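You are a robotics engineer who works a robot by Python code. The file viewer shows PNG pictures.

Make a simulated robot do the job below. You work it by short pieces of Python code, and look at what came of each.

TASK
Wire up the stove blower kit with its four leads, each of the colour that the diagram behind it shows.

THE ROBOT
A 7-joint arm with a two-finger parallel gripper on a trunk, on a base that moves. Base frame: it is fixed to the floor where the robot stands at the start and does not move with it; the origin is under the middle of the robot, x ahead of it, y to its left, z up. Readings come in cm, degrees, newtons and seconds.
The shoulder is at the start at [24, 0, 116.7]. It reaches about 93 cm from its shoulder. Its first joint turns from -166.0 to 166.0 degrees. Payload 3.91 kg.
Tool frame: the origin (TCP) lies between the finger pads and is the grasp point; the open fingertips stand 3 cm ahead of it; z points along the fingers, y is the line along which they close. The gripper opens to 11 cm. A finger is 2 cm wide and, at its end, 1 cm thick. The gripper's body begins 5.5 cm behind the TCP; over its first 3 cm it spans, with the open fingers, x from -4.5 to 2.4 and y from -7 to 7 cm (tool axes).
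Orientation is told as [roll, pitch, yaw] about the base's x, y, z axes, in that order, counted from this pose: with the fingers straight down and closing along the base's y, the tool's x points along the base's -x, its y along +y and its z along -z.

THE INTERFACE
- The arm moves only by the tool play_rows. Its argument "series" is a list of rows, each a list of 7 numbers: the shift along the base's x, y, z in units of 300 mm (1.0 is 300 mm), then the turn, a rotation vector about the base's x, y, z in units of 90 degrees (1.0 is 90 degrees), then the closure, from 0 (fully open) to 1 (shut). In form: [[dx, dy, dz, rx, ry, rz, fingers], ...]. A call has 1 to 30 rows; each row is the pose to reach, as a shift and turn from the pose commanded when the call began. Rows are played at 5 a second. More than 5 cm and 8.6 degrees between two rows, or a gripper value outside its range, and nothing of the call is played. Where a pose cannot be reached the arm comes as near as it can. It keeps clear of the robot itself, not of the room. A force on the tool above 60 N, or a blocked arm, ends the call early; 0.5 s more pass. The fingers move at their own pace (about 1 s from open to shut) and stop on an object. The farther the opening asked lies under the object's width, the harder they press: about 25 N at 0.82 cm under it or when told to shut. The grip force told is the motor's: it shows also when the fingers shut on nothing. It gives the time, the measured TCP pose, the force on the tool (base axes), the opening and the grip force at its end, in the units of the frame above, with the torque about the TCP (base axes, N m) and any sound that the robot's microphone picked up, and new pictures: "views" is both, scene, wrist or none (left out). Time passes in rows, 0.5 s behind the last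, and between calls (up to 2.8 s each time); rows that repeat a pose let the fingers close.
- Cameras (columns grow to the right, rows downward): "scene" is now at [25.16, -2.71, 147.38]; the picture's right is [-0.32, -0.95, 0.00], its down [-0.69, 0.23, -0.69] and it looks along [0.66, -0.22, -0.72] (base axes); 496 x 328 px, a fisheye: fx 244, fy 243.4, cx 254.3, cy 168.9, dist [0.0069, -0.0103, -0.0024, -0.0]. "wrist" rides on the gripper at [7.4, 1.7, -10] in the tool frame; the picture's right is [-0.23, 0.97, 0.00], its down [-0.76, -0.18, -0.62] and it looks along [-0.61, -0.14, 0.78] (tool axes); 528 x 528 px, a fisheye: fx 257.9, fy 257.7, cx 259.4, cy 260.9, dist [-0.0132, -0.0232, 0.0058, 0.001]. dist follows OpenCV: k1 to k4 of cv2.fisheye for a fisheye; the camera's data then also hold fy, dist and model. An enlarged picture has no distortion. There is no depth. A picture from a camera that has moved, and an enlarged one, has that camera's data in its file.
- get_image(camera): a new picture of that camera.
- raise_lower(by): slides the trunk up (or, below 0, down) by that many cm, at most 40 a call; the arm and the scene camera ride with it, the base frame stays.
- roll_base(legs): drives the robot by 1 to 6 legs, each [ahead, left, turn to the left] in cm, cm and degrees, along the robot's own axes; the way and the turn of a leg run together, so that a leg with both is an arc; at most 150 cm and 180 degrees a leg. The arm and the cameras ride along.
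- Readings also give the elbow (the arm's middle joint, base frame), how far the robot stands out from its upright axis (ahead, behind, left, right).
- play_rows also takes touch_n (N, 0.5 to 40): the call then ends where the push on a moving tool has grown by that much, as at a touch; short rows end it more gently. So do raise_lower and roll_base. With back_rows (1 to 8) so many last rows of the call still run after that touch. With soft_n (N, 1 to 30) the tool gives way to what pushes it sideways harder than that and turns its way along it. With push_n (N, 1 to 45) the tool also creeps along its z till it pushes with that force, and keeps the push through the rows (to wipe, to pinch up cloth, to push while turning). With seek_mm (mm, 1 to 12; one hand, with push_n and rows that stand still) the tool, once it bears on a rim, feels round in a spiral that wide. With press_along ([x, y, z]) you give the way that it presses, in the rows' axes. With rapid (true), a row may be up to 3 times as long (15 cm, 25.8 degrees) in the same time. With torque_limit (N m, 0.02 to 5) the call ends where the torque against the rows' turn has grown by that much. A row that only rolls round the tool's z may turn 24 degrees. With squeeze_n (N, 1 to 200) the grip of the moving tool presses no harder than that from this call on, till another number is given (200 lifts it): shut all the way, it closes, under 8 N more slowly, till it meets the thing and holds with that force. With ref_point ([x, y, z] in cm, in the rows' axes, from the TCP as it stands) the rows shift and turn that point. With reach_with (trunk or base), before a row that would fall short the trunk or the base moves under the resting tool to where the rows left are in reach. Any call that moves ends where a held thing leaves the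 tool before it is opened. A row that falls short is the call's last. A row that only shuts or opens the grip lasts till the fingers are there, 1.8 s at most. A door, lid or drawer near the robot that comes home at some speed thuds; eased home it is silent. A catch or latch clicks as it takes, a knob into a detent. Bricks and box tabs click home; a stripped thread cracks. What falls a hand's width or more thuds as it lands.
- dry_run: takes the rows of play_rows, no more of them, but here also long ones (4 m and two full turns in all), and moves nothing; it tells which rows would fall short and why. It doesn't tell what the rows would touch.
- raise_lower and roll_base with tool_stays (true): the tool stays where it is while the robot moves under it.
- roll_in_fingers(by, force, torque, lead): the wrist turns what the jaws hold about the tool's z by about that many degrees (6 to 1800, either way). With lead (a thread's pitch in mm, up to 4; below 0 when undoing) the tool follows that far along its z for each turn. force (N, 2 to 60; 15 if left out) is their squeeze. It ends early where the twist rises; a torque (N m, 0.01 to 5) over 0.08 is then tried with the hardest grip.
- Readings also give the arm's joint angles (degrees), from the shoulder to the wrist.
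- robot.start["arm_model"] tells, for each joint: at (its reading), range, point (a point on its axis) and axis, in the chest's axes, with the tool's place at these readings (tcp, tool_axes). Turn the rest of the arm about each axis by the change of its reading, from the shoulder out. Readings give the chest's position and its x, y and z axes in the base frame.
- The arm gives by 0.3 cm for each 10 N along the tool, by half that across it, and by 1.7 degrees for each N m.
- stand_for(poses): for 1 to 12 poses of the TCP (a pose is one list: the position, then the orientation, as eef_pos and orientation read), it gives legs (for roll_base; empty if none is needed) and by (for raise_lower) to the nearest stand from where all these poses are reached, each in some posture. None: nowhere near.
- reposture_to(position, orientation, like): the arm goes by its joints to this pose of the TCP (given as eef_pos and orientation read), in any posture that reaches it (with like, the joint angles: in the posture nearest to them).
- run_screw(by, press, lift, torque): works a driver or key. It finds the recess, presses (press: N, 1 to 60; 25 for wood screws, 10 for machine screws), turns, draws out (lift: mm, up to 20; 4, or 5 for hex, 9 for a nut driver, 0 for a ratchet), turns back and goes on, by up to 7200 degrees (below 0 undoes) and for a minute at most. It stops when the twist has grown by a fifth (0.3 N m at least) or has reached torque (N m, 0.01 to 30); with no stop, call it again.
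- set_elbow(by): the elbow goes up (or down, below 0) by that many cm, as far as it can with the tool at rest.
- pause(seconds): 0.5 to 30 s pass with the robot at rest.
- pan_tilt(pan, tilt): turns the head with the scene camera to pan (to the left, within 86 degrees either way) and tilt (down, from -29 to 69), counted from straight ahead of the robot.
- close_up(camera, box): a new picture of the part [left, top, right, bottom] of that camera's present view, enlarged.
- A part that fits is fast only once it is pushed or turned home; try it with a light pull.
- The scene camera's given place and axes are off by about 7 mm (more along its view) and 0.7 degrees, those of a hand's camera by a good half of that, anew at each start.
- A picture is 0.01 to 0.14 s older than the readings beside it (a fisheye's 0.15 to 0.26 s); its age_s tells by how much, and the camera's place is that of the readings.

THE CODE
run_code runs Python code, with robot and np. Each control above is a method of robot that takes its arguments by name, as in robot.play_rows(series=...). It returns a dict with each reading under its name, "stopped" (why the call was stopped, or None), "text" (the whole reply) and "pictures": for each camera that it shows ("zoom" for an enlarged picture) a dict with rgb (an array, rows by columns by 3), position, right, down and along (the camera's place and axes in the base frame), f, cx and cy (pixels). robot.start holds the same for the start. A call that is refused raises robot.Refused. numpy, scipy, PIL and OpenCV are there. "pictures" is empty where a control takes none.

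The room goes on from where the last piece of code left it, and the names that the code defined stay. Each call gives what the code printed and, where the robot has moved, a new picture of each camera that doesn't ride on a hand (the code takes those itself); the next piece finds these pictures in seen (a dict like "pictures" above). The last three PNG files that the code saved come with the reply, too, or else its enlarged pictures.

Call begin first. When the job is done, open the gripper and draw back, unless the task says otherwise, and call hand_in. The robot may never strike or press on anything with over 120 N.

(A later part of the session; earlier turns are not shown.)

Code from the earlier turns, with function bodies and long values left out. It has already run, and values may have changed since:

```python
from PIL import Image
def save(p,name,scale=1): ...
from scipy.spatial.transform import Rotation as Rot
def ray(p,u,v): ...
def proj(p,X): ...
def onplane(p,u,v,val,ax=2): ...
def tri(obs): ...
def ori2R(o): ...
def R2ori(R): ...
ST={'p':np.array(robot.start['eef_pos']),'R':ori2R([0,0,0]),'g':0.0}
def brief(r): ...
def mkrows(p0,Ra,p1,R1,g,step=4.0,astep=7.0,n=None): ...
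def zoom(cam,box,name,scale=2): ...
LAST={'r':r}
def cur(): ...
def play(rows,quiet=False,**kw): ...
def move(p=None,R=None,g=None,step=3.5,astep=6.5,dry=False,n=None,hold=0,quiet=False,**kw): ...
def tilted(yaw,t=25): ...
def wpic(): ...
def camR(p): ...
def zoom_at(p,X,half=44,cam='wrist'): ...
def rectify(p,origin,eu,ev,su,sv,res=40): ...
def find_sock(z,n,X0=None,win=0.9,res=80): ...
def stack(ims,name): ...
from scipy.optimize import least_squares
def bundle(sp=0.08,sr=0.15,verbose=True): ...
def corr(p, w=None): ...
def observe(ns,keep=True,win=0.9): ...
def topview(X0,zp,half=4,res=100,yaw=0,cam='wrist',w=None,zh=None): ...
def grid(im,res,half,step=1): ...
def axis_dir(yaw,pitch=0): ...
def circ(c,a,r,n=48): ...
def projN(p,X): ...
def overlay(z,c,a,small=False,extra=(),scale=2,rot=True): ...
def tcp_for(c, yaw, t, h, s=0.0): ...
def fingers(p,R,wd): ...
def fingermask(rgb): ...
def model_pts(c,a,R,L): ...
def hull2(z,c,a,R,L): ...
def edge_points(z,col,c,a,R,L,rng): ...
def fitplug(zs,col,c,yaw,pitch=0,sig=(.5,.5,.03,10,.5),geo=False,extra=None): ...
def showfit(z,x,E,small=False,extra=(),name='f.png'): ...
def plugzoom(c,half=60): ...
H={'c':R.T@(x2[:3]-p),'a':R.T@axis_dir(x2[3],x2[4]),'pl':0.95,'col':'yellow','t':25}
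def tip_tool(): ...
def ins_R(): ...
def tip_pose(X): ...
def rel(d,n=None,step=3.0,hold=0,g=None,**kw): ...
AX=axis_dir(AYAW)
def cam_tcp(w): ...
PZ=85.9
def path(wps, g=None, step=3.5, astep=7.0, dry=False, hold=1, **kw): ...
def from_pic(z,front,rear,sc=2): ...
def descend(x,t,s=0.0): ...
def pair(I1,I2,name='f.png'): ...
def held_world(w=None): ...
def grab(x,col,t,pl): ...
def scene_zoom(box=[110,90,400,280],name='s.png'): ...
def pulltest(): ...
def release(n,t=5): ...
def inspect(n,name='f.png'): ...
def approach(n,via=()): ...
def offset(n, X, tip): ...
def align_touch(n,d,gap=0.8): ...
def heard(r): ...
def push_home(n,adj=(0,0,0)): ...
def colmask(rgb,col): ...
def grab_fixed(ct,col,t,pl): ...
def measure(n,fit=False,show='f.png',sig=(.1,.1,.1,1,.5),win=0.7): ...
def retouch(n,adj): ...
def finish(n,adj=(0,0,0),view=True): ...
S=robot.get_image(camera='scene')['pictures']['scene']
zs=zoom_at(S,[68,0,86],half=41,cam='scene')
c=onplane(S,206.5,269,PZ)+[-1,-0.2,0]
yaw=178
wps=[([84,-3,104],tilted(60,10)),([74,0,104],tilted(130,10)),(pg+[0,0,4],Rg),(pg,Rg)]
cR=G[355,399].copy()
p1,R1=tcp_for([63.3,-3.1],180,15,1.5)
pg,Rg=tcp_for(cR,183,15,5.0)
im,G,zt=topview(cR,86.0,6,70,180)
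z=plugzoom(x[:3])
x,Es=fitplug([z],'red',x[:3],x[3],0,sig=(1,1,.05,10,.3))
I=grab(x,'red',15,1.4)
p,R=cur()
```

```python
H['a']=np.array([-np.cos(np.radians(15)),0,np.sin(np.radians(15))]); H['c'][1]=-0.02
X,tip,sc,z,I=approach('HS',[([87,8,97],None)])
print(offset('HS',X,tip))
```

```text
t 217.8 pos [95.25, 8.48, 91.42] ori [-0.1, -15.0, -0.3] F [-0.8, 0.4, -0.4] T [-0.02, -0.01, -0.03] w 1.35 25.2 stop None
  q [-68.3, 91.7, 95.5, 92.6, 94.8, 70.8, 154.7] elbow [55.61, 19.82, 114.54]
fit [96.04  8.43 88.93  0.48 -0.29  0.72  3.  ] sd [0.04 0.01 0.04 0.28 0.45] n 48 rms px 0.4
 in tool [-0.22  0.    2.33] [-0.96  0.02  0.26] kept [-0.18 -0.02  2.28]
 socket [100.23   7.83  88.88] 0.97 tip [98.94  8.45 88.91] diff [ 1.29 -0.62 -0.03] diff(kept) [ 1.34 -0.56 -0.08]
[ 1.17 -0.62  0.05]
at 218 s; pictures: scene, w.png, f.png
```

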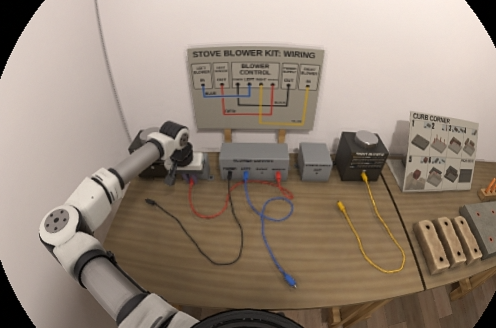

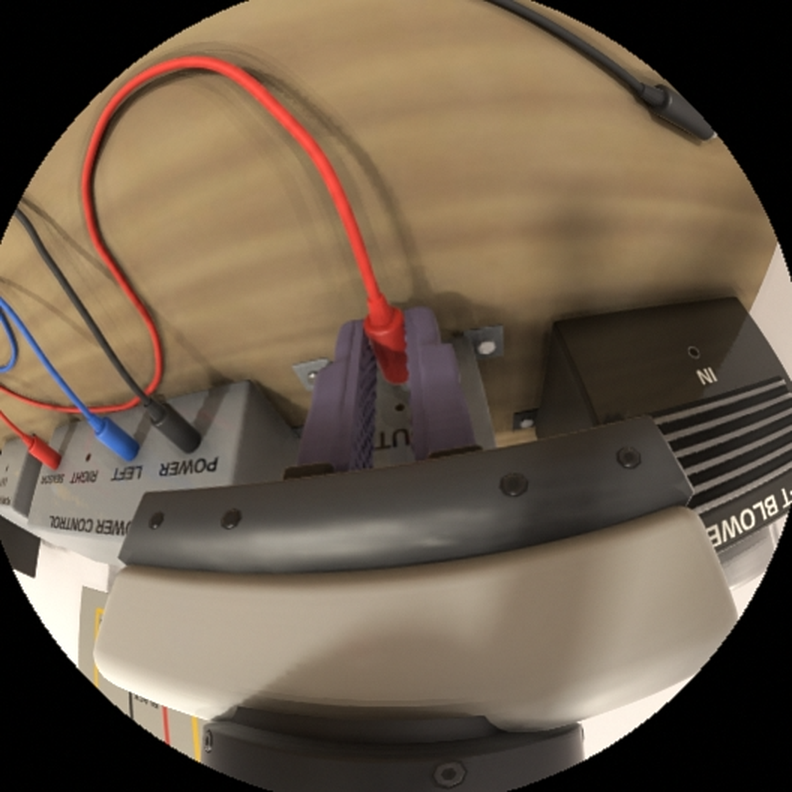

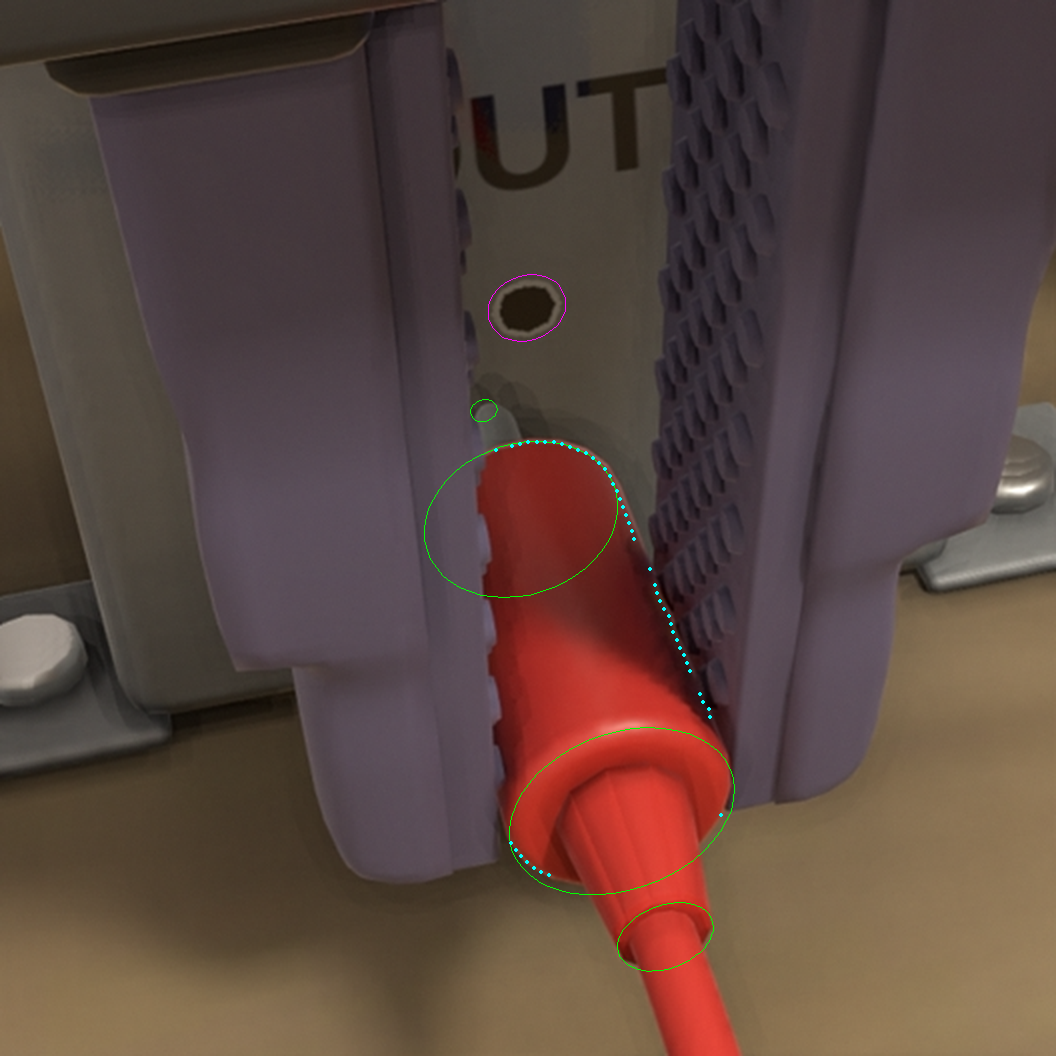

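```python
rel([0.55,-0.55,0.05],hold=2)
X,tip,sc,z,I1=measure('HS',show=None)
r=rel(AX*1.4,n=14,touch_n=3)
r=rel([0,0,0],hold=3,quiet=True); print(' mean',r.get('mean force'))
X,tip,sc,z,I2=measure('HS',show=None,win=0.5); pair(I1,I2)
```

```text
t 218.4 pos [95.77, 7.99, 91.33] ori [-0.1, -15.0, -0.3] F [-0.7, -0.9, 0.2] T [0.02, 0.0, 0.03] w 1.35 24.7 stop None
  q [-67.1, 91.7, 95.4, 91.6, 94.7, 70.9, 154.5] elbow [56.27, 19.6, 114.47]
fit [96.64  8.03 89.14  0.59 -0.23  0.72  3.  ] sd [0.04 0.01 0.04 0.28 0.45] n 50 rms px 0.46
 in tool [-0.21  0.    2.32] [-0.97  0.02  0.26] kept [-0.18 -0.02  2.28]
 socket [100.23   7.94  89.09] 0.51 tip [99.54  8.06 89.13] diff [ 0.69 -0.12 -0.04] diff(kept) [ 0.73 -0.05 -0.08]
t 220.6 pos [96.31, 7.83, 91.43] ori [-0.1, -15.0, -0.3] F [-0.1, 0.7, -0.7] T [0.0, -0.02, 0.01] w 1.35 25.1 stop stopped in row 8: the force on the tool changed by as much as was asked; the commanded pose now lies on the row's line, as far along as the tool got
  q [-66.2, 91.7, 95.3, 90.3, 94.5, 70.9, 154.9] elbow [56.95, 19.32, 114.63]
 mean [-0.96, 0.63, 0.31]
fit [97.27  7.8  89.27  0.44 -0.11  0.72  3.  ] sd [0.04 0.01 0.04 0.29 0.46] n 51 rms px 0.68
 in tool [-0.22  0.    2.33] [-0.97  0.01  0.26] kept [-0.18 -0.02  2.28]
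 socket [100.23   7.81  89.13] 0.3 tip [100.17   7.83  89.26] diff [ 0.06 -0.02 -0.13] diff(kept) [ 0.11  0.04 -0.17]
at 221 s; pictures: scene, f.png
```

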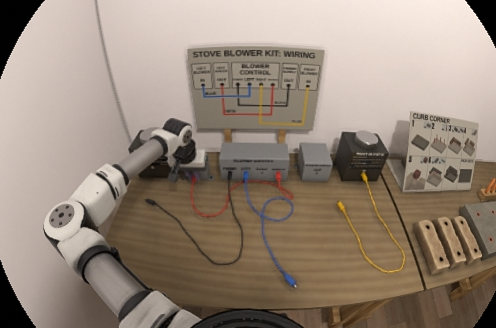

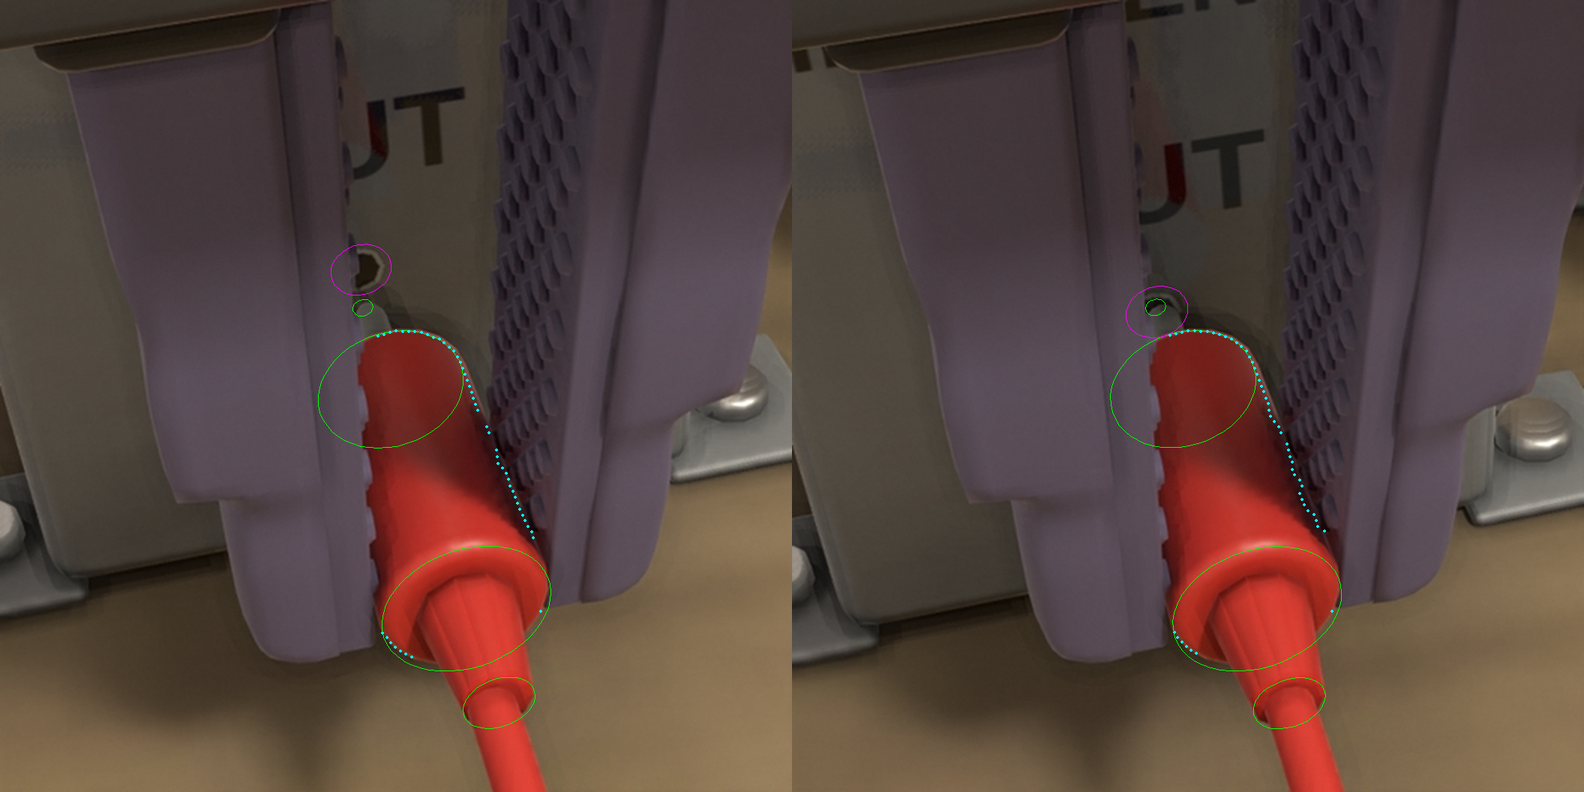

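```python
ok=finish('HS',[0,0.03,0],view=False); print(ok)
if ok:
    move([93,6,102],tilted(0,5),hold=1); inspect('HS'); save(wpic(),'w.png',1.5)
```

```text
mean [-0.98, 0.86, 0.88]
t 226.5 pos [97.71, 7.87, 91.44] ori [-0.2, -14.4, -0.2] F [-4.4, 1.4, 1.1] T [0.02, 0.02, 0.01] w 1.35 24.9 stop stopped in row 18: the force on the tool changed by as much as was asked; the commanded pose now lies on the row's line, as far along as the tool got
  q [-63.9, 91.7, 95.3, 86.8, 93.7, 71.5, 156.2] elbow [58.18, 18.63, 114.55]
['heard: snap'] [1.34 0.02 0.05]
 front face [100.01   7.73  89.32] socket [100.23   7.8   89.15]
  pull 0 [-0.09, 1.39, 1.71] []
  pull 1 [0.52, -0.02, 1.34] []
  pull 2 [3.58, 0.56, 0.55] []
t 231.1 pos [97.7, 7.88, 91.43] ori [-0.1, -14.6, -0.2] F [-1.3, 0.8, 1.8] T [0.01, -0.05, -0.03] w 1.35 24.9 stop stopped in row 10: the force on the tool changed by as much as was asked; the commanded pose now lies on the row's line, as far along as the tool got
  q [-64.0, 91.7, 95.3, 86.9, 93.8, 71.4, 156.1] elbow [57.89, 18.78, 114.18]
[]
True
t 234.3 pos [93.24, 5.73, 101.99] ori [0.0, -5.2, -0.1] F [0.5, -0.6, 0.1] T [0.04, 0.04, -0.04] w 2.86 0.1 stop None
  q [-64.8, 101.3, 88.7, 90.2, 80.9, 86.5, 154.4] elbow [57.22, 18.46, 120.66]
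at 234 s; pictures: scene, f.png, w.png
```

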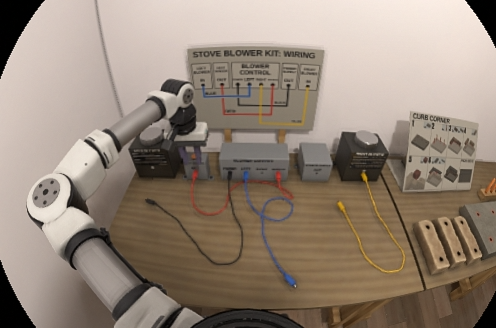

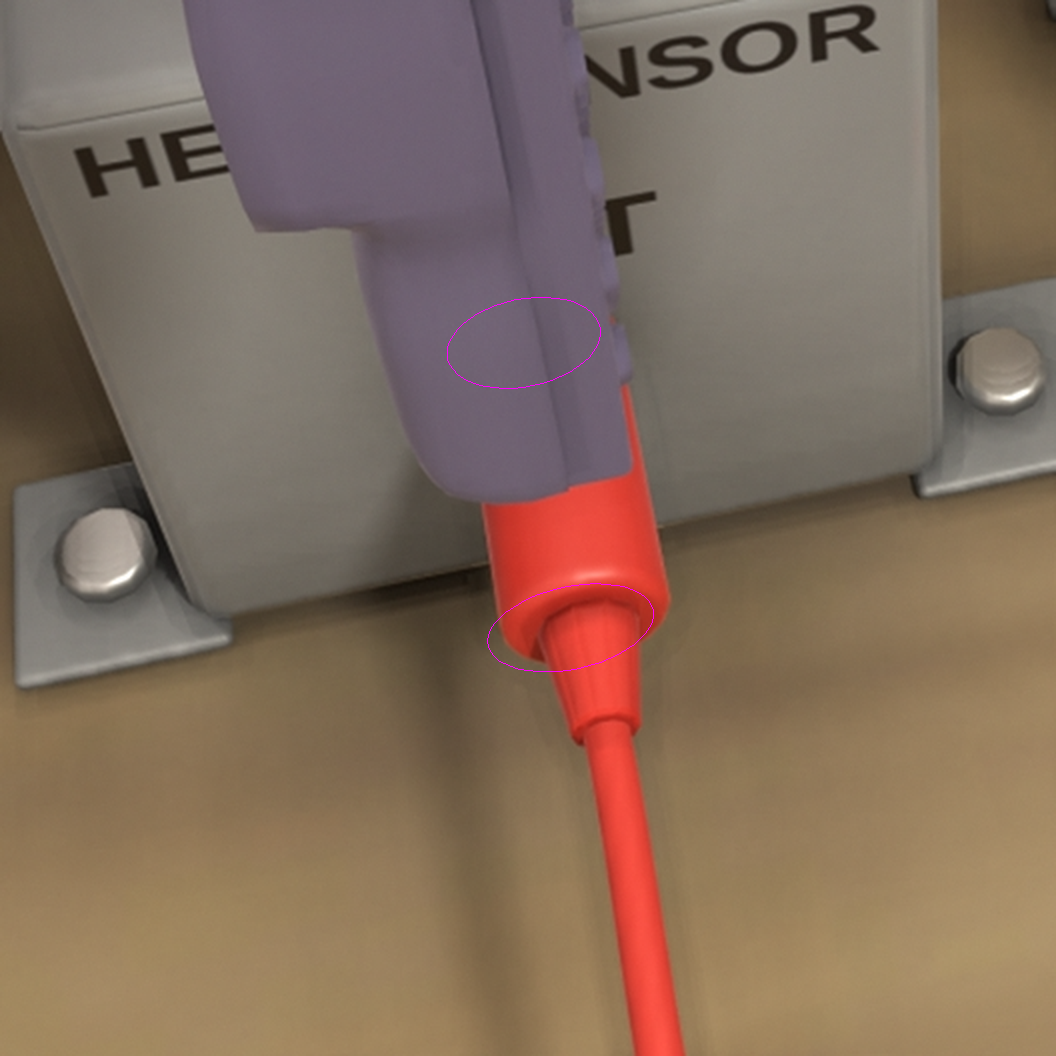

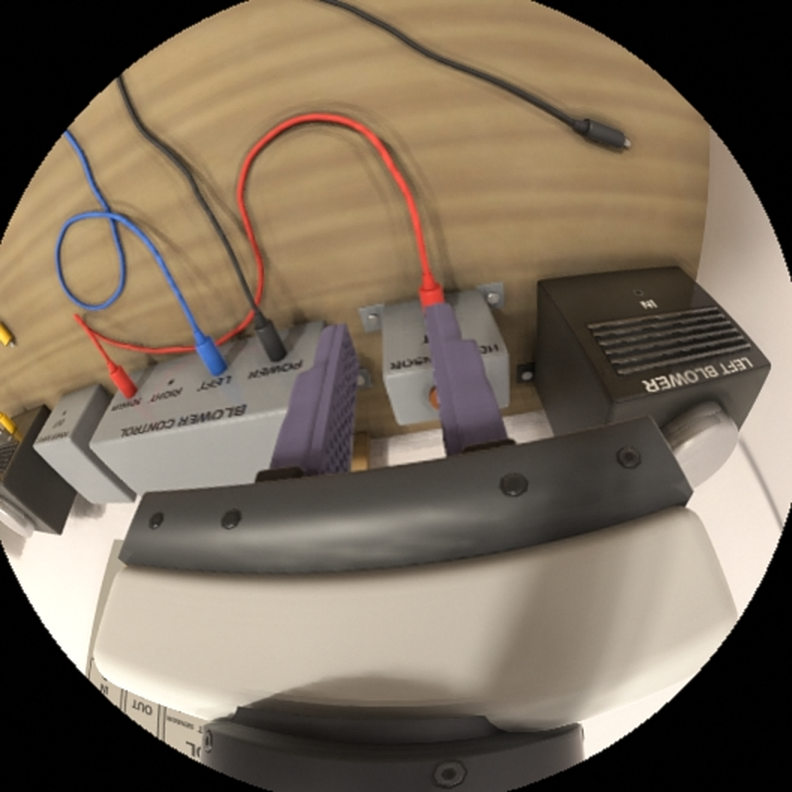

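```python
w=corr(wpic()); f=onplane(w,622/1.5,141/1.5,86.0); b=onplane(w,586/1.5,129/1.5,86.0); c=(f+b)/2; yaw=np.degrees(np.arctan2(*(f-b)[[1,0]])); print(c,yaw)
pg,Rg=tcp_for(c,yaw,15,3.0)
r=path([([88,14,101],tilted(35,15)),(pg+[0,0,4],Rg),(pg,Rg)],g=0.68,hold=2)
z=plugzoom(c); x,Es=fitplug([z],'black',c,yaw,0,sig=(1,1,.03,10,.3),geo=True); showfit(z,x,Es[0],extra=fingers(*cur(),3.5))
```

```text
[88.75 22.14 86.  ] 74.48758330634361
t 237.6 pos [88.49, 21.66, 91.07] ori [0.2, -15.0, 74.5] F [-0.2, 0.0, -0.1] T [0.0, 0.01, 0.0] w 3.58 0.1 stop None
  q [-74.6, 97.7, 102.0, 89.7, 97.4, 78.0, 88.7] elbow [51.68, 21.53, 117.65]
fit [88.46 22.26 86.   72.39 -0.06  0.69  3.09] sd [0.01 0.03 0.03 0.24 0.3 ] n 111 rms px 0.81
at 238 s; pictures: scene, f.png
```

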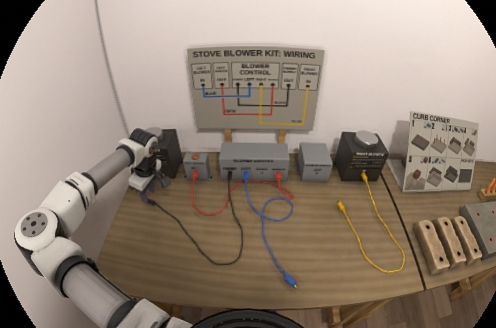

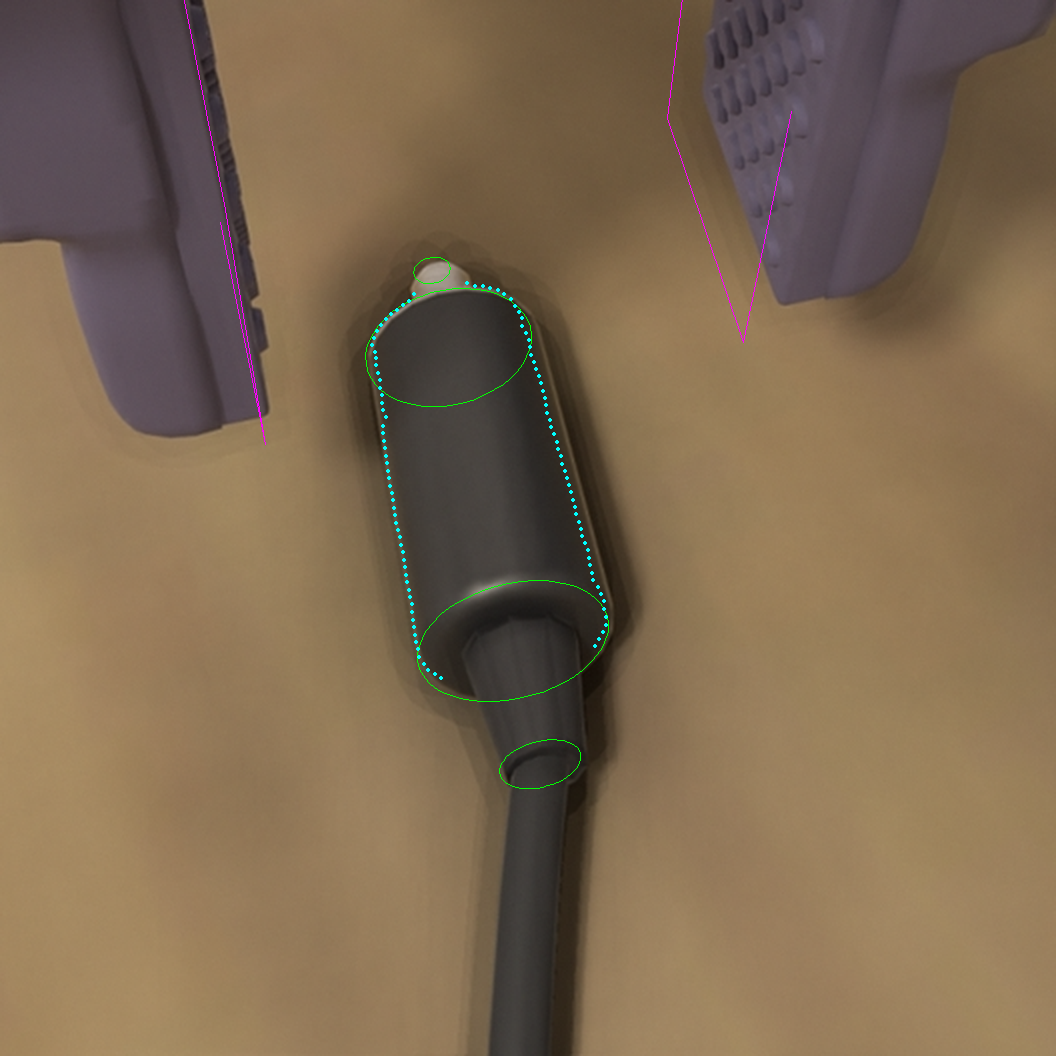

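```python
r=descend(x,15,s=-0.05); rel([0,0,0.08],hold=1,quiet=True)
pg0,Rg0=cur()
play([[0,0,0,0,0,0,0.8]]*2+[[0,0,0,0,0,0,1]]*4)
pt,Rt=tcp_for([73,24],95,15,1.0)
r=path([(pg0+[0,0,3],Rg0),(pt+[0,0,2],Rt),(pt,Rt)],step=2.0,astep=5)
r=rel([0,0,-1.6],n=14,touch_n=2.5)
play([[0,0,0,0,0,0,0.68]]*4,quiet=True)
rel([0,0,8],quiet=True)
save(wpic(),'w.png',1.5)
```

```text
t 241.0 pos [87.99, 21.61, 88.32] ori [-0.2, -15.1, 72.2] F [-0.7, 0.6, 0.3] T [-0.02, -0.01, 0.0] w 3.58 0.1 stop stopped in row 10: the force on the tool changed by as much as was asked; the commanded pose now lies on the row's line, as far along as the tool got
  q [-75.3, 95.7, 104.2, 90.8, 99.9, 75.1, 89.6] elbow [51.64, 21.6, 116.42]
 touch z 85.16309524468865
t 243.7 pos [88.15, 21.46, 88.18] ori [-0.2, -15.1, 72.3] F [-0.5, 0.7, 0.4] T [-0.01, 0.01, 0.02] w 1.36 25.2 stop None
  q [-75.3, 95.8, 104.1, 91.0, 99.8, 75.2, 89.5] elbow [51.72, 21.42, 116.66]
t 246.5 pos [72.93, 23.25, 89.04] ori [-0.1, -15.1, 94.8] F [0.7, 0.8, -0.1] T [0.02, 0.02, 0.0] w 1.36 24.9 stop None
  q [-95.5, 100.2, 104.5, 112.7, 100.4, 78.3, 66.1] elbow [39.24, 23.81, 119.28]
t 249.2 pos [72.9, 23.27, 88.29] ori [-0.2, -15.1, 94.8] F [-0.9, 0.1, 0.9] T [-0.03, -0.02, 0.01] w 1.36 24.4 stop stopped in row 11: the force on the tool changed by as much as was asked; the commanded pose now lies on the row's line, as far along as the tool got
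  q [-95.2, 99.6, 105.5, 112.4, 101.3, 77.7, 65.9] elbow [39.33, 23.66, 118.74]
at 252 s; pictures: scene, w.png
```

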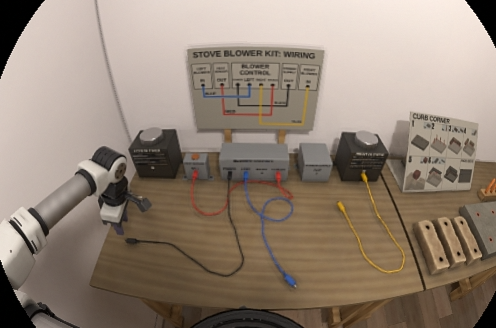

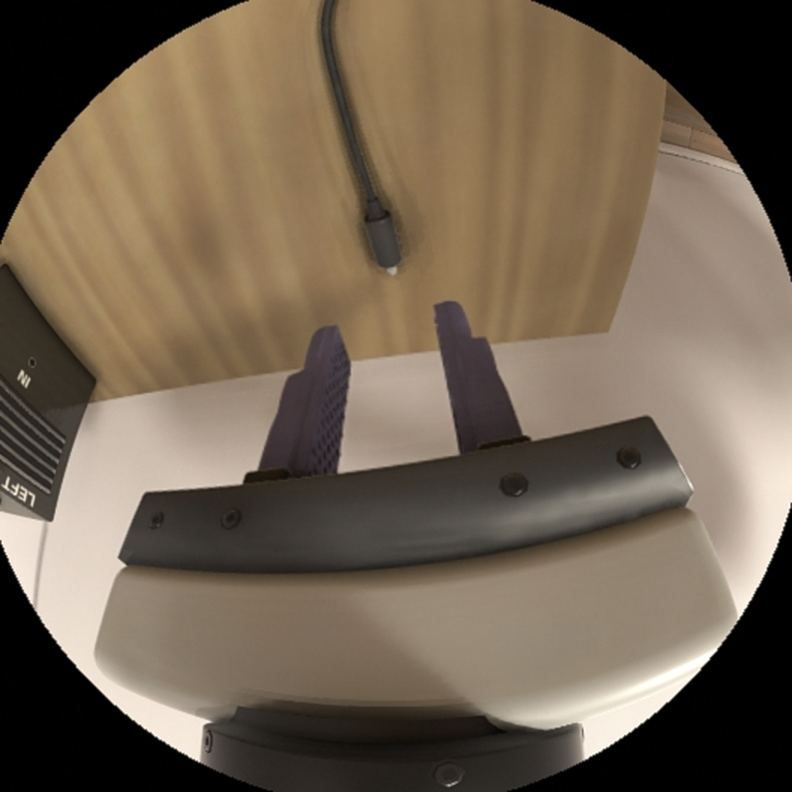

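```python
p0,R0_=cur()
def dryw(wps):
    p0,Ra=cur(); rows=[list((np.array(p)-p0)/30)+list(Rot.from_matrix(R@Ra.T).as_rotvec(degrees=True)/90)+[ST['g']] for p,R in wps]
    print(robot.dry_run(series=rows)['text'])
dryw([([85,20,96],tilted(40,25)),([90,24,94],tilted(0,25)),([94,24,91.7],tilted(-0.5,25)),([98,23.5,91.7],tilted(-0.5,25))])
S=robot.get_image(camera='scene')['pictures']['scene']
c=onplane(S,289.5,280.5,PZ)+[-1,-0.3,0]; yaw=215; print(c)
pg,Rg=tcp_for(c,yaw,25,4.0)
wps=[([72,10,102],tilted(120,15)),([69,-10,102],tilted(170,20)),(pg+[0,0,5],Rg),(pg,Rg)]
dryw(wps+[(pg-[0,0,4],Rg)])
```

```text
would fall short: row 3, 4 (row 3: joint 7 at its end (1 is at the shoulder); short by 4.3 cm and 1.0 degrees; another posture of the arm reaches the last pose; with reach_with the robot looks for a place from which the rows are in reach)
[ 63.4  -21.35  85.9 ]
every row is in reach
at 252 s; pictures: scene
```

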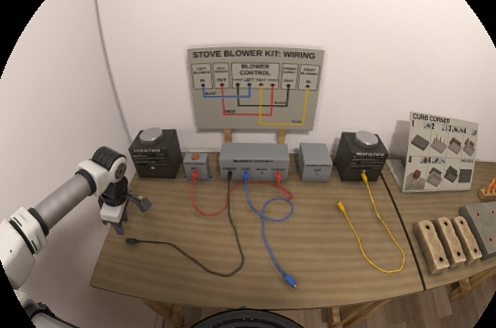

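```python
AM=robot.start['arm_model']
def fk(q,chest):
    R=np.eye(3); t=np.zeros(3); pts=[]
    for i in range(7):
        a=np.array(AM['axis'][i]); a=a/np.linalg.norm(a); pt=np.array(AM['point'][i]); pts.append(chest+R@pt+t)
        Ri=Rot.from_rotvec(a*np.radians(q[i]-AM['at'][i])).as_matrix()
        t=t+R@(pt-Ri@pt); R=R@Ri
    return chest+R@np.array(AM['tcp'])+t,R@np.array(AM['tool_axes']).T,pts
r=LAST['r']; ch=np.array(r['chest position']); q0=np.array(r['joint angles']); print(fk(q0,ch)[0],r['eef_pos'],ch)
def ik(p,R,chest,q2,q0):
    def f(q):
        pp,RR,_=fk(q,chest); return np.r_[pp-p,Rot.from_matrix(RR@R.T).as_rotvec(degrees=True),q[1]-q2]
    s=least_squares(f,q0); return s.x,s.cost,fk(s.x,chest)[2][3]
for dx,dy in((0,0),(0,6),(4,6),(0,10)):
    for q2 in (92,100,108,115):
        for px in (93,98):
            q,cst,el=ik(np.array([px,23.8,91.7]),tilted(-0.5,25),ch+[dx,dy,0],q2,[-75,95,95,90,95,70,165]); print(dx,dy,q2,px,q.round(0),round(cst,2),el)
w=corr(wpic()); print([onplane(w,u/1.5,v/1.5,0) for u,v in((662,145),(735,165))],[onplane(w,u/1.5,v/1.5,85.1) for u,v in((608,332),(95,400))])
```

```text
[72.71 23.46 96.24] [72.91, 23.39, 96.24] [ 28.96 -12.12 113.83]
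0 0 92 93 [-80.  92.  97.  85.  89.  58. 176.] 0.0 [ 48.43  22.78 114.63]
0 0 92 98 [-72.  92.  98.  73.  86.  58. 179.] 0.0 [ 53.53  20.98 114.58]
0 0 100 93 [-79. 100. 107.  85.  79.  50. 177.] 0.0 [ 49.29  22.15 119.09]
0 0 100 98 [-70. 100. 110.  73.  74.  50. 181.] 0.0 [ 54.39  20.2  118.92]
0 0 108 93 [-75. 108. 117.  85.  67.  41. 180.] 0.0 [ 50.78  20.69 123.44]
0 0 108 98 [-66. 108. 123.  73.  58.  41. 186.] 0.0 [ 55.97  18.42 123.15]
0 0 115 93 [-71. 115. 128.  85.  53.  34. 187.] 0.0 [ 52.74  18.59 127.09]
0 0 115 98 [-59. 115. 137.  73.  38.  35. 196.] 0.0 [ 58.15  15.71 126.71]
0 6 92 93 [-80.  92.  97.  93.  95.  59. 165.] 0.0 [ 48.75  28.7  114.66]
0 6 92 98 [-72.  92.  98.  83.  92.  58. 168.] 0.0 [ 53.55  26.97 114.62]
0 6 100 93 [-78. 100. 105.  93.  87.  50. 165.] 0.0 [ 49.52  28.06 119.19]
0 6 100 98 [-70. 100. 107.  83.  82.  50. 169.] 0.0 [ 54.32  26.21 119.06]
0 6 108 93 [-75. 108. 114.  93.  78.  42. 166.] 0.0 [ 50.82  26.63 123.62]
0 6 108 98 [-67. 108. 118.  83.  71.  42. 172.] 0.0 [ 55.62  24.53 123.4 ]
0 6 115 93 [-71. 115. 123.  93.  68.  34. 170.] 0.0 [ 52.43  24.62 127.33]
0 6 115 98 [-62. 115. 129.  83.  56.  34. 178.] 0.0 [ 57.32  22.12 127.03]
4 6 92 93 [-86.  92.  97. 101.  96.  59. 163.] 0.0 [ 48.88  29.56 114.67]
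4 6 92 98 [-78.  92.  97.  91.  94.  58. 166.] 0.0 [ 53.71  28.41 114.65]
4 6 100 93 [-85. 100. 104. 101.  90.  51. 163.] 0.0 [ 49.67  29.01 119.26]
4 6 100 98 [-77. 100. 105.  91.  86.  50. 165.] 0.0 [ 54.48  27.75 119.17]
4 6 108 93 [-82. 108. 111. 101.  82.  42. 164.] 0.0 [ 50.98  27.73 123.74]
4 6 108 98 [-74. 108. 114.  91.  77.  42. 167.] 0.0 [ 55.77  26.27 123.58]
4 6 115 93 [-79. 115. 119. 101.  74.  35. 166.] 0.0 [ 52.59  25.96 127.51]
4 6 115 98 [-70. 115. 124.  91.  66.  34. 171.] 0.0 [ 57.4   24.2  127.28]
0 10 92 93 [-79.  92.  97.  98.  98.  59. 158.] 0.0 [ 49.47  32.49 114.66]
0 10 92 98 [-71.  92.  97.  88.  96.  59. 161.] 0.0 [ 54.08  30.73 114.64]
0 10 100 93 [-77. 100. 104.  98.  92.  51. 157.] 0.0 [ 50.2   31.84 119.24]
0 10 100 98 [-69. 100. 106.  88.  87.  51. 161.] 0.0 [ 54.79  29.97 119.13]
0 10 108 93 [-74. 108. 112.  98.  84.  43. 158.] 0.0 [ 51.38  30.39 123.7 ]
0 10 108 98 [-66. 108. 116.  88.  77.  42. 163.] 0.0 [ 55.95  28.31 123.51]
0 10 115 93 [-71. 115. 120.  98.  76.  35. 160.] 0.0 [ 52.81  28.4  127.45]
0 10 115 98 [-62. 115. 126.  88.  65.  35. 167.] 0.0 [ 57.42  25.98 127.18]
[array([-16.27,  42.22,   0.  ]), array([-57.16,  42.25,   0.  ])] [array([56.39, 34.75, 85.1 ]), array([103.9 ,  34.13,  85.1 ])]
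at 252 s; pictures: none, as the robot has not moved
```

```python
r=LAST['r']; print(r['stands out'],r['elbow'],r['robot x, y, heading'])
for dx,dy in((3,7),(5,7),(3,8)):
    for q2 in (88,94,100):
        for px in (93,98):
            q,cst,el=ik(np.array([px,24.1,91.7]),tilted(-0.5,25),ch+[dx,dy,0],q2,[-75,95,95,90,95,70,165]); print(dx,dy,q2,px,q.round(0),round(cst,2),el)
```

```text
[63.8, 34.0, 41.5, 34.0] [38.3, 22.71, 123.2] [15.35, -11.93, -0.1]
3 7 88 93 [-85.  88.  93. 100. 100.  63. 163.] 0.0 [ 48.75  30.38 112.36]
3 7 88 98 [-77.  88.  93.  90.  98.  63. 165.] 0.0 [ 53.56  29.12 112.38]
3 7 94 93 [-84.  94.  99. 100.  95.  57. 162.] 0.0 [ 49.11  30.29 115.82]
3 7 94 98 [-76.  94.  99.  90.  92.  57. 165.] 0.0 [ 53.9   28.97 115.78]
3 7 100 93 [-83. 100. 104. 100.  90.  51. 162.] 0.0 [ 49.74  29.79 119.25]
3 7 100 98 [-75. 100. 105.  90.  86.  50. 165.] 0.0 [ 54.52  28.39 119.16]
5 7 88 93 [-88.  88.  94. 104. 100.  63. 163.] 0.0 [ 48.81  30.7  112.35]
5 7 88 98 [-80.  88.  93.  94.  99.  63. 164.] 0.0 [ 53.64  29.71 112.37]
5 7 94 93 [-87.  94.  98. 104.  96.  57. 162.] 0.0 [ 49.17  30.62 115.83]
5 7 94 98 [-79.  94.  99.  94.  94.  57. 164.] 0.0 [ 53.99  29.58 115.8 ]
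5 7 100 93 [-86. 100. 103. 104.  91.  51. 161.] 0.0 [ 49.81  30.16 119.28]
5 7 100 98 [-78. 100. 105.  94.  88.  51. 163.] 0.0 [ 54.61  29.03 119.2 ]
3 8 88 93 [-84.  88.  94. 101. 100.  63. 161.] 0.0 [ 48.94  31.35 112.36]
3 8 88 98 [-77.  88.  93.  92.  99.  63. 164.] 0.0 [ 53.7   30.07 112.38]
3 8 94 93 [-84.  94.  98. 101.  96.  57. 160.] 0.0 [ 49.29  31.25 115.82]
3 8 94 98 [-76.  94.  99.  92.  93.  57. 163.] 0.0 [ 54.04  29.92 115.79]
3 8 100 93 [-83. 100. 104. 101.  91.  51. 160.] 0.0 [ 49.91  30.75 119.27]
3 8 100 98 [-75. 100. 105.  92.  87.  51. 163.] 0.0 [ 54.65  29.33 119.17]
at 252 s; pictures: none, as the robot has not moved
```

```python
r=path([([72,10,102],tilted(120,15)),([68,-20,103],tilted(170,20))])
r=robot.roll_base(legs=[[2,7,0]]); LAST['r']=r; brief(r); print(r['robot x, y, heading'],r['stands out'])
wps=[(pg+[0,0,5],Rg),(pg,Rg)]
dryw(wps+[(pg-[0,0,4],Rg)])
r=path(wps,g=0.68,hold=2)
z=plugzoom(c); x,Es=fitplug([z],'blue',c,yaw,0,sig=(1,1,.03,10,.3)); showfit(z,x,Es[0],extra=fingers(*cur(),3.5))
```

```text
t 255.1 pos [68.06, -19.89, 103.22] ori [0.1, -20.1, 170.4] F [0.4, -1.0, 0.6] T [-0.01, -0.01, 0.09] w 3.56 0.0 stop None
  q [-52.6, 109.3, 84.6, 127.7, 53.2, 91.0, -64.3] elbow [62.36, 12.48, 125.74]
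t 256.6 pos [69.95, -13.14, 103.13] ori [0.1, -20.0, 170.3] F [0.2, -0.8, 0.1] T [-0.02, -0.01, 0.03] w 3.56 0.0 stop None
  q [-52.7, 109.3, 84.5, 127.8, 53.2, 90.9, -64.2] elbow [64.09, 19.6, 126.01]
[17.0, -5.53, 0.0] [65.9, 34.0, 34.0, 34.0]
every row is in reach
t 259.0 pos [64.52, -20.46, 92.1] ori [0.1, -25.2, -145.1] F [0.2, 0.5, 0.8] T [0.0, -0.02, 0.0] w 3.56 0.1 stop None
  q [-48.1, 104.4, 101.8, 137.9, 64.5, 59.2, -112.9] elbow [67.31, 18.5, 122.01]
fit [ 63.31 -21.74  85.91 214.72   0.03   0.72   3.  ] sd [0.03 0.02 0.03 0.21 0.28] n 88 rms px 0.25
at 259 s; pictures: scene, f.png
```

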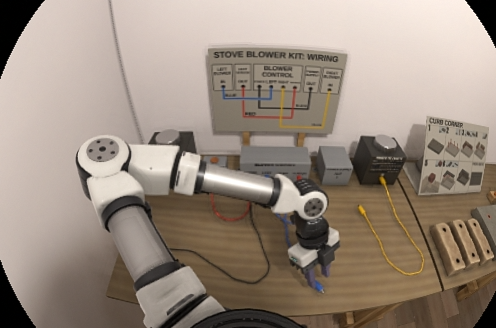

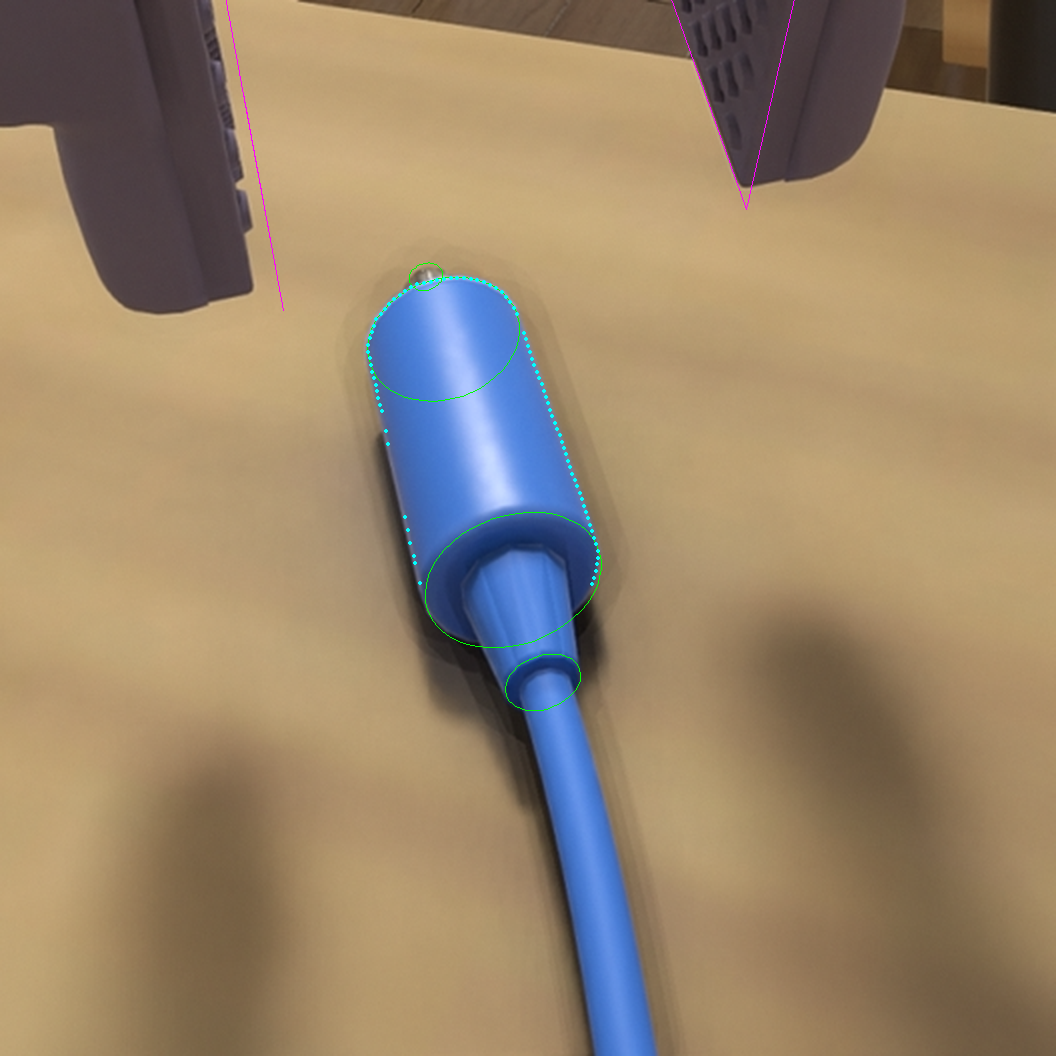

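```python
p,R=tcp_for(x[:3],x[3],25,1.8); move(p,R,hold=2)
z=plugzoom(x[:3]); x,Es=fitplug([z],'blue',x[:3],x[3],0,sig=(1,1,.05,10,.3))
r=descend(x,25,s=-0.05); rel([0,0,0.08],hold=1,quiet=True)
I=grab(x,'blue',25,0.95); I.save('f.png')
p,R=cur()
r=path([(p+[2,1,6],R),([69,-12,98],tilted(165,25)),([73,-2,98],tilted(115,25)),([78,7,98],tilted(75,25))],step=2.0,astep=5)
print(r['stands out'])
save(wpic(),'w.png',1.5)
```

```text
t 259.8 pos [64.34, -21.1, 89.61] ori [-0.2, -24.8, -144.9] F [-0.2, -0.2, -0.5] T [0.03, 0.0, -0.04] w 3.56 0.1 stop None
  q [-45.5, 103.4, 105.8, 137.2, 68.0, 57.1, -114.3] elbow [68.33, 17.37, 121.36]
fit [ 63.19 -21.71  86.02 214.78   0.19   0.72   3.  ] sd [0.04 0.02 0.03 0.19 0.28] n 110 rms px 0.58
t 262.9 pos [64.24, -20.89, 88.18] ori [0.2, -25.2, -145.6] F [0.6, 0.4, 0.0] T [0.08, 0.01, -0.01] w 3.56 0.2 stop stopped in row 11: the force on the tool changed by as much as was asked; the commanded pose now lies on the row's line, as far along as the tool got
  q [-45.0, 102.2, 108.5, 136.9, 70.4, 55.7, -113.7] elbow [68.75, 17.44, 120.34]
 touch z 85.03975608858501
fit [ 63.4  -21.7   85.94 214.89   0.09   0.72   3.  ] sd [0.04 0.02 0.03 0.17 0.19] n 112 rms px 0.65
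 before [-0.08  0.04  2.47] [-0.91  0.01  0.42]
t 265.6 pos [64.2, -21.0, 88.21] ori [0.3, -25.3, -145.6] F [-0.4, -0.4, 1.3] T [-0.01, 0.03, 0.02] w 1.33 24.6 stop None
  q [-45.3, 102.2, 108.4, 137.0, 70.2, 55.8, -113.5] elbow [68.39, 17.8, 120.06]
t 266.4 pos [64.3, -20.79, 90.66] ori [0.2, -25.2, -145.6] F [-0.1, 0.3, -0.4] T [0.01, 0.03, 0.01] w 1.33 24.8 stop None
  q [-46.6, 104.1, 104.3, 137.7, 66.3, 57.6, -113.1] elbow [67.72, 17.67, 121.5]
fit [  63.56  -21.51   88.46 -145.55    0.23    0.72    3.  ] sd [0.05 0.02 0.04 0.25 0.43] n 29 rms px 0.22
 after [ 0.02 -0.03  2.49] [-0.91 -0.    0.42]
t 271.1 pos [72.18, -4.23, 98.05] ori [0.0, -25.0, 125.3] F [-1.1, 0.2, -0.9] T [0.0, 0.02, -0.01] w 1.33 25.3 stop None
  q [-56.0, 105.8, 92.5, 130.3, 71.6, 101.6, -18.1] elbow [63.26, 21.63, 123.67]
t 273.8 pos [78.01, 6.93, 97.96] ori [0.0, -24.9, 75.2] F [-0.2, 0.5, -0.3] T [0.0, 0.0, 0.01] w 1.33 25.1 stop None
  q [-73.1, 106.1, 92.1, 133.1, 97.3, 95.2, 45.0] elbow [54.74, 26.9, 123.56]
[66.4, 34.0, 39.5, 34.0]
at 274 s; pictures: scene, f.png, w.png
```

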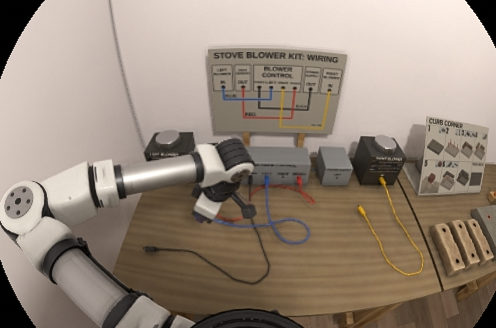

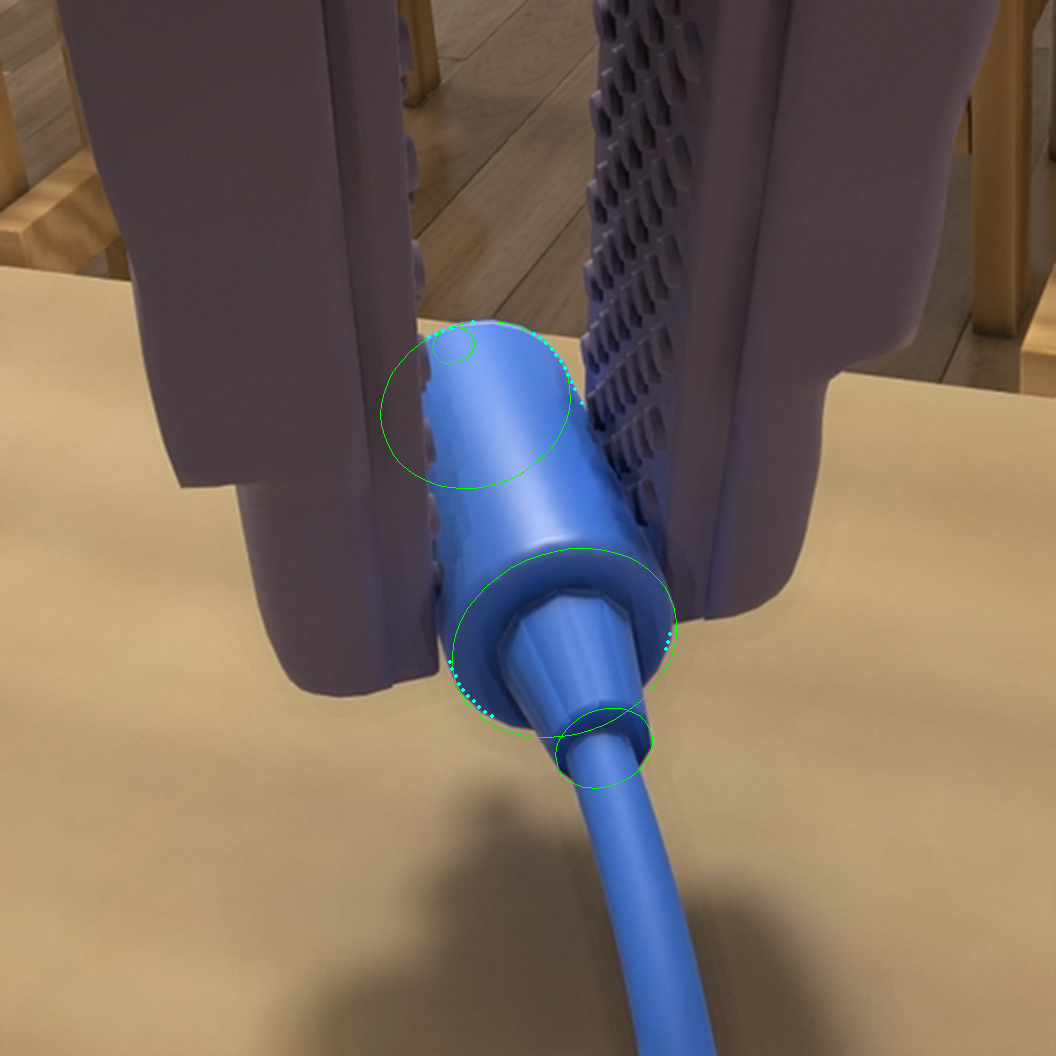

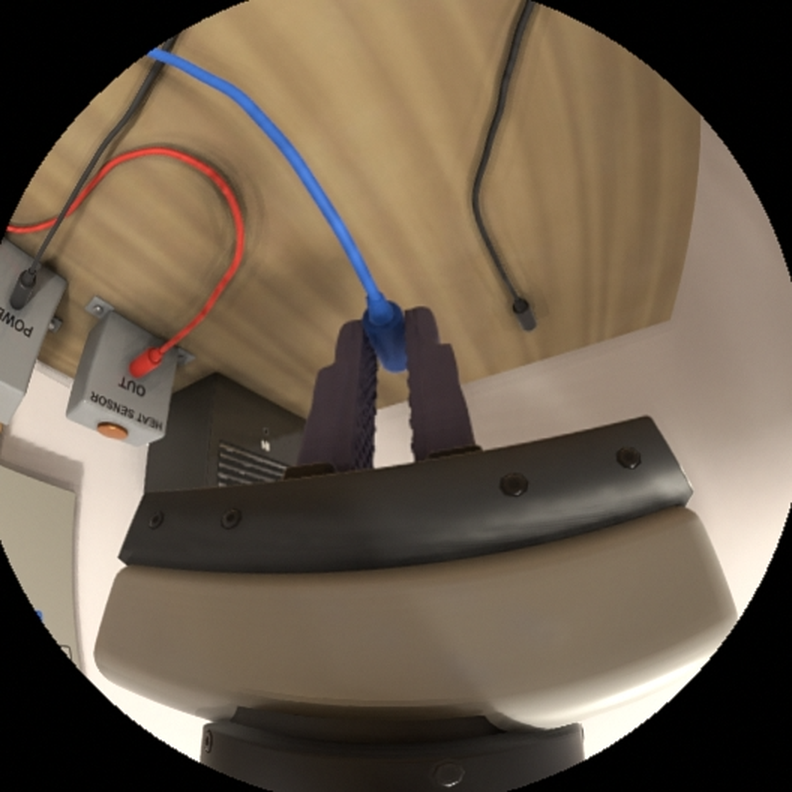

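```python
r=path([([84,16,96],tilted(35,25)),([88,23,94],tilted(5,25))],step=2.0,astep=5,hold=3)
print(r['stands out'],r.get('mean force'))
scene_zoom([150,130,340,300])
save(wpic(),'w.png',1.5)
```

```text
t 277.7 pos [87.95, 22.98, 94.12] ori [-0.1, -25.2, 5.2] F [-1.0, 0.7, -0.7] T [0.03, 0.0, 0.02] w 1.33 25.0 stop None
  q [-90.3, 97.1, 96.5, 110.2, 97.2, 58.7, 151.6] elbow [44.22, 30.56, 117.62]
[73.1, 34.0, 42.3, 34.0] [0.3, -0.07, -0.15]
at 278 s; pictures: scene, s.png, w.png
```

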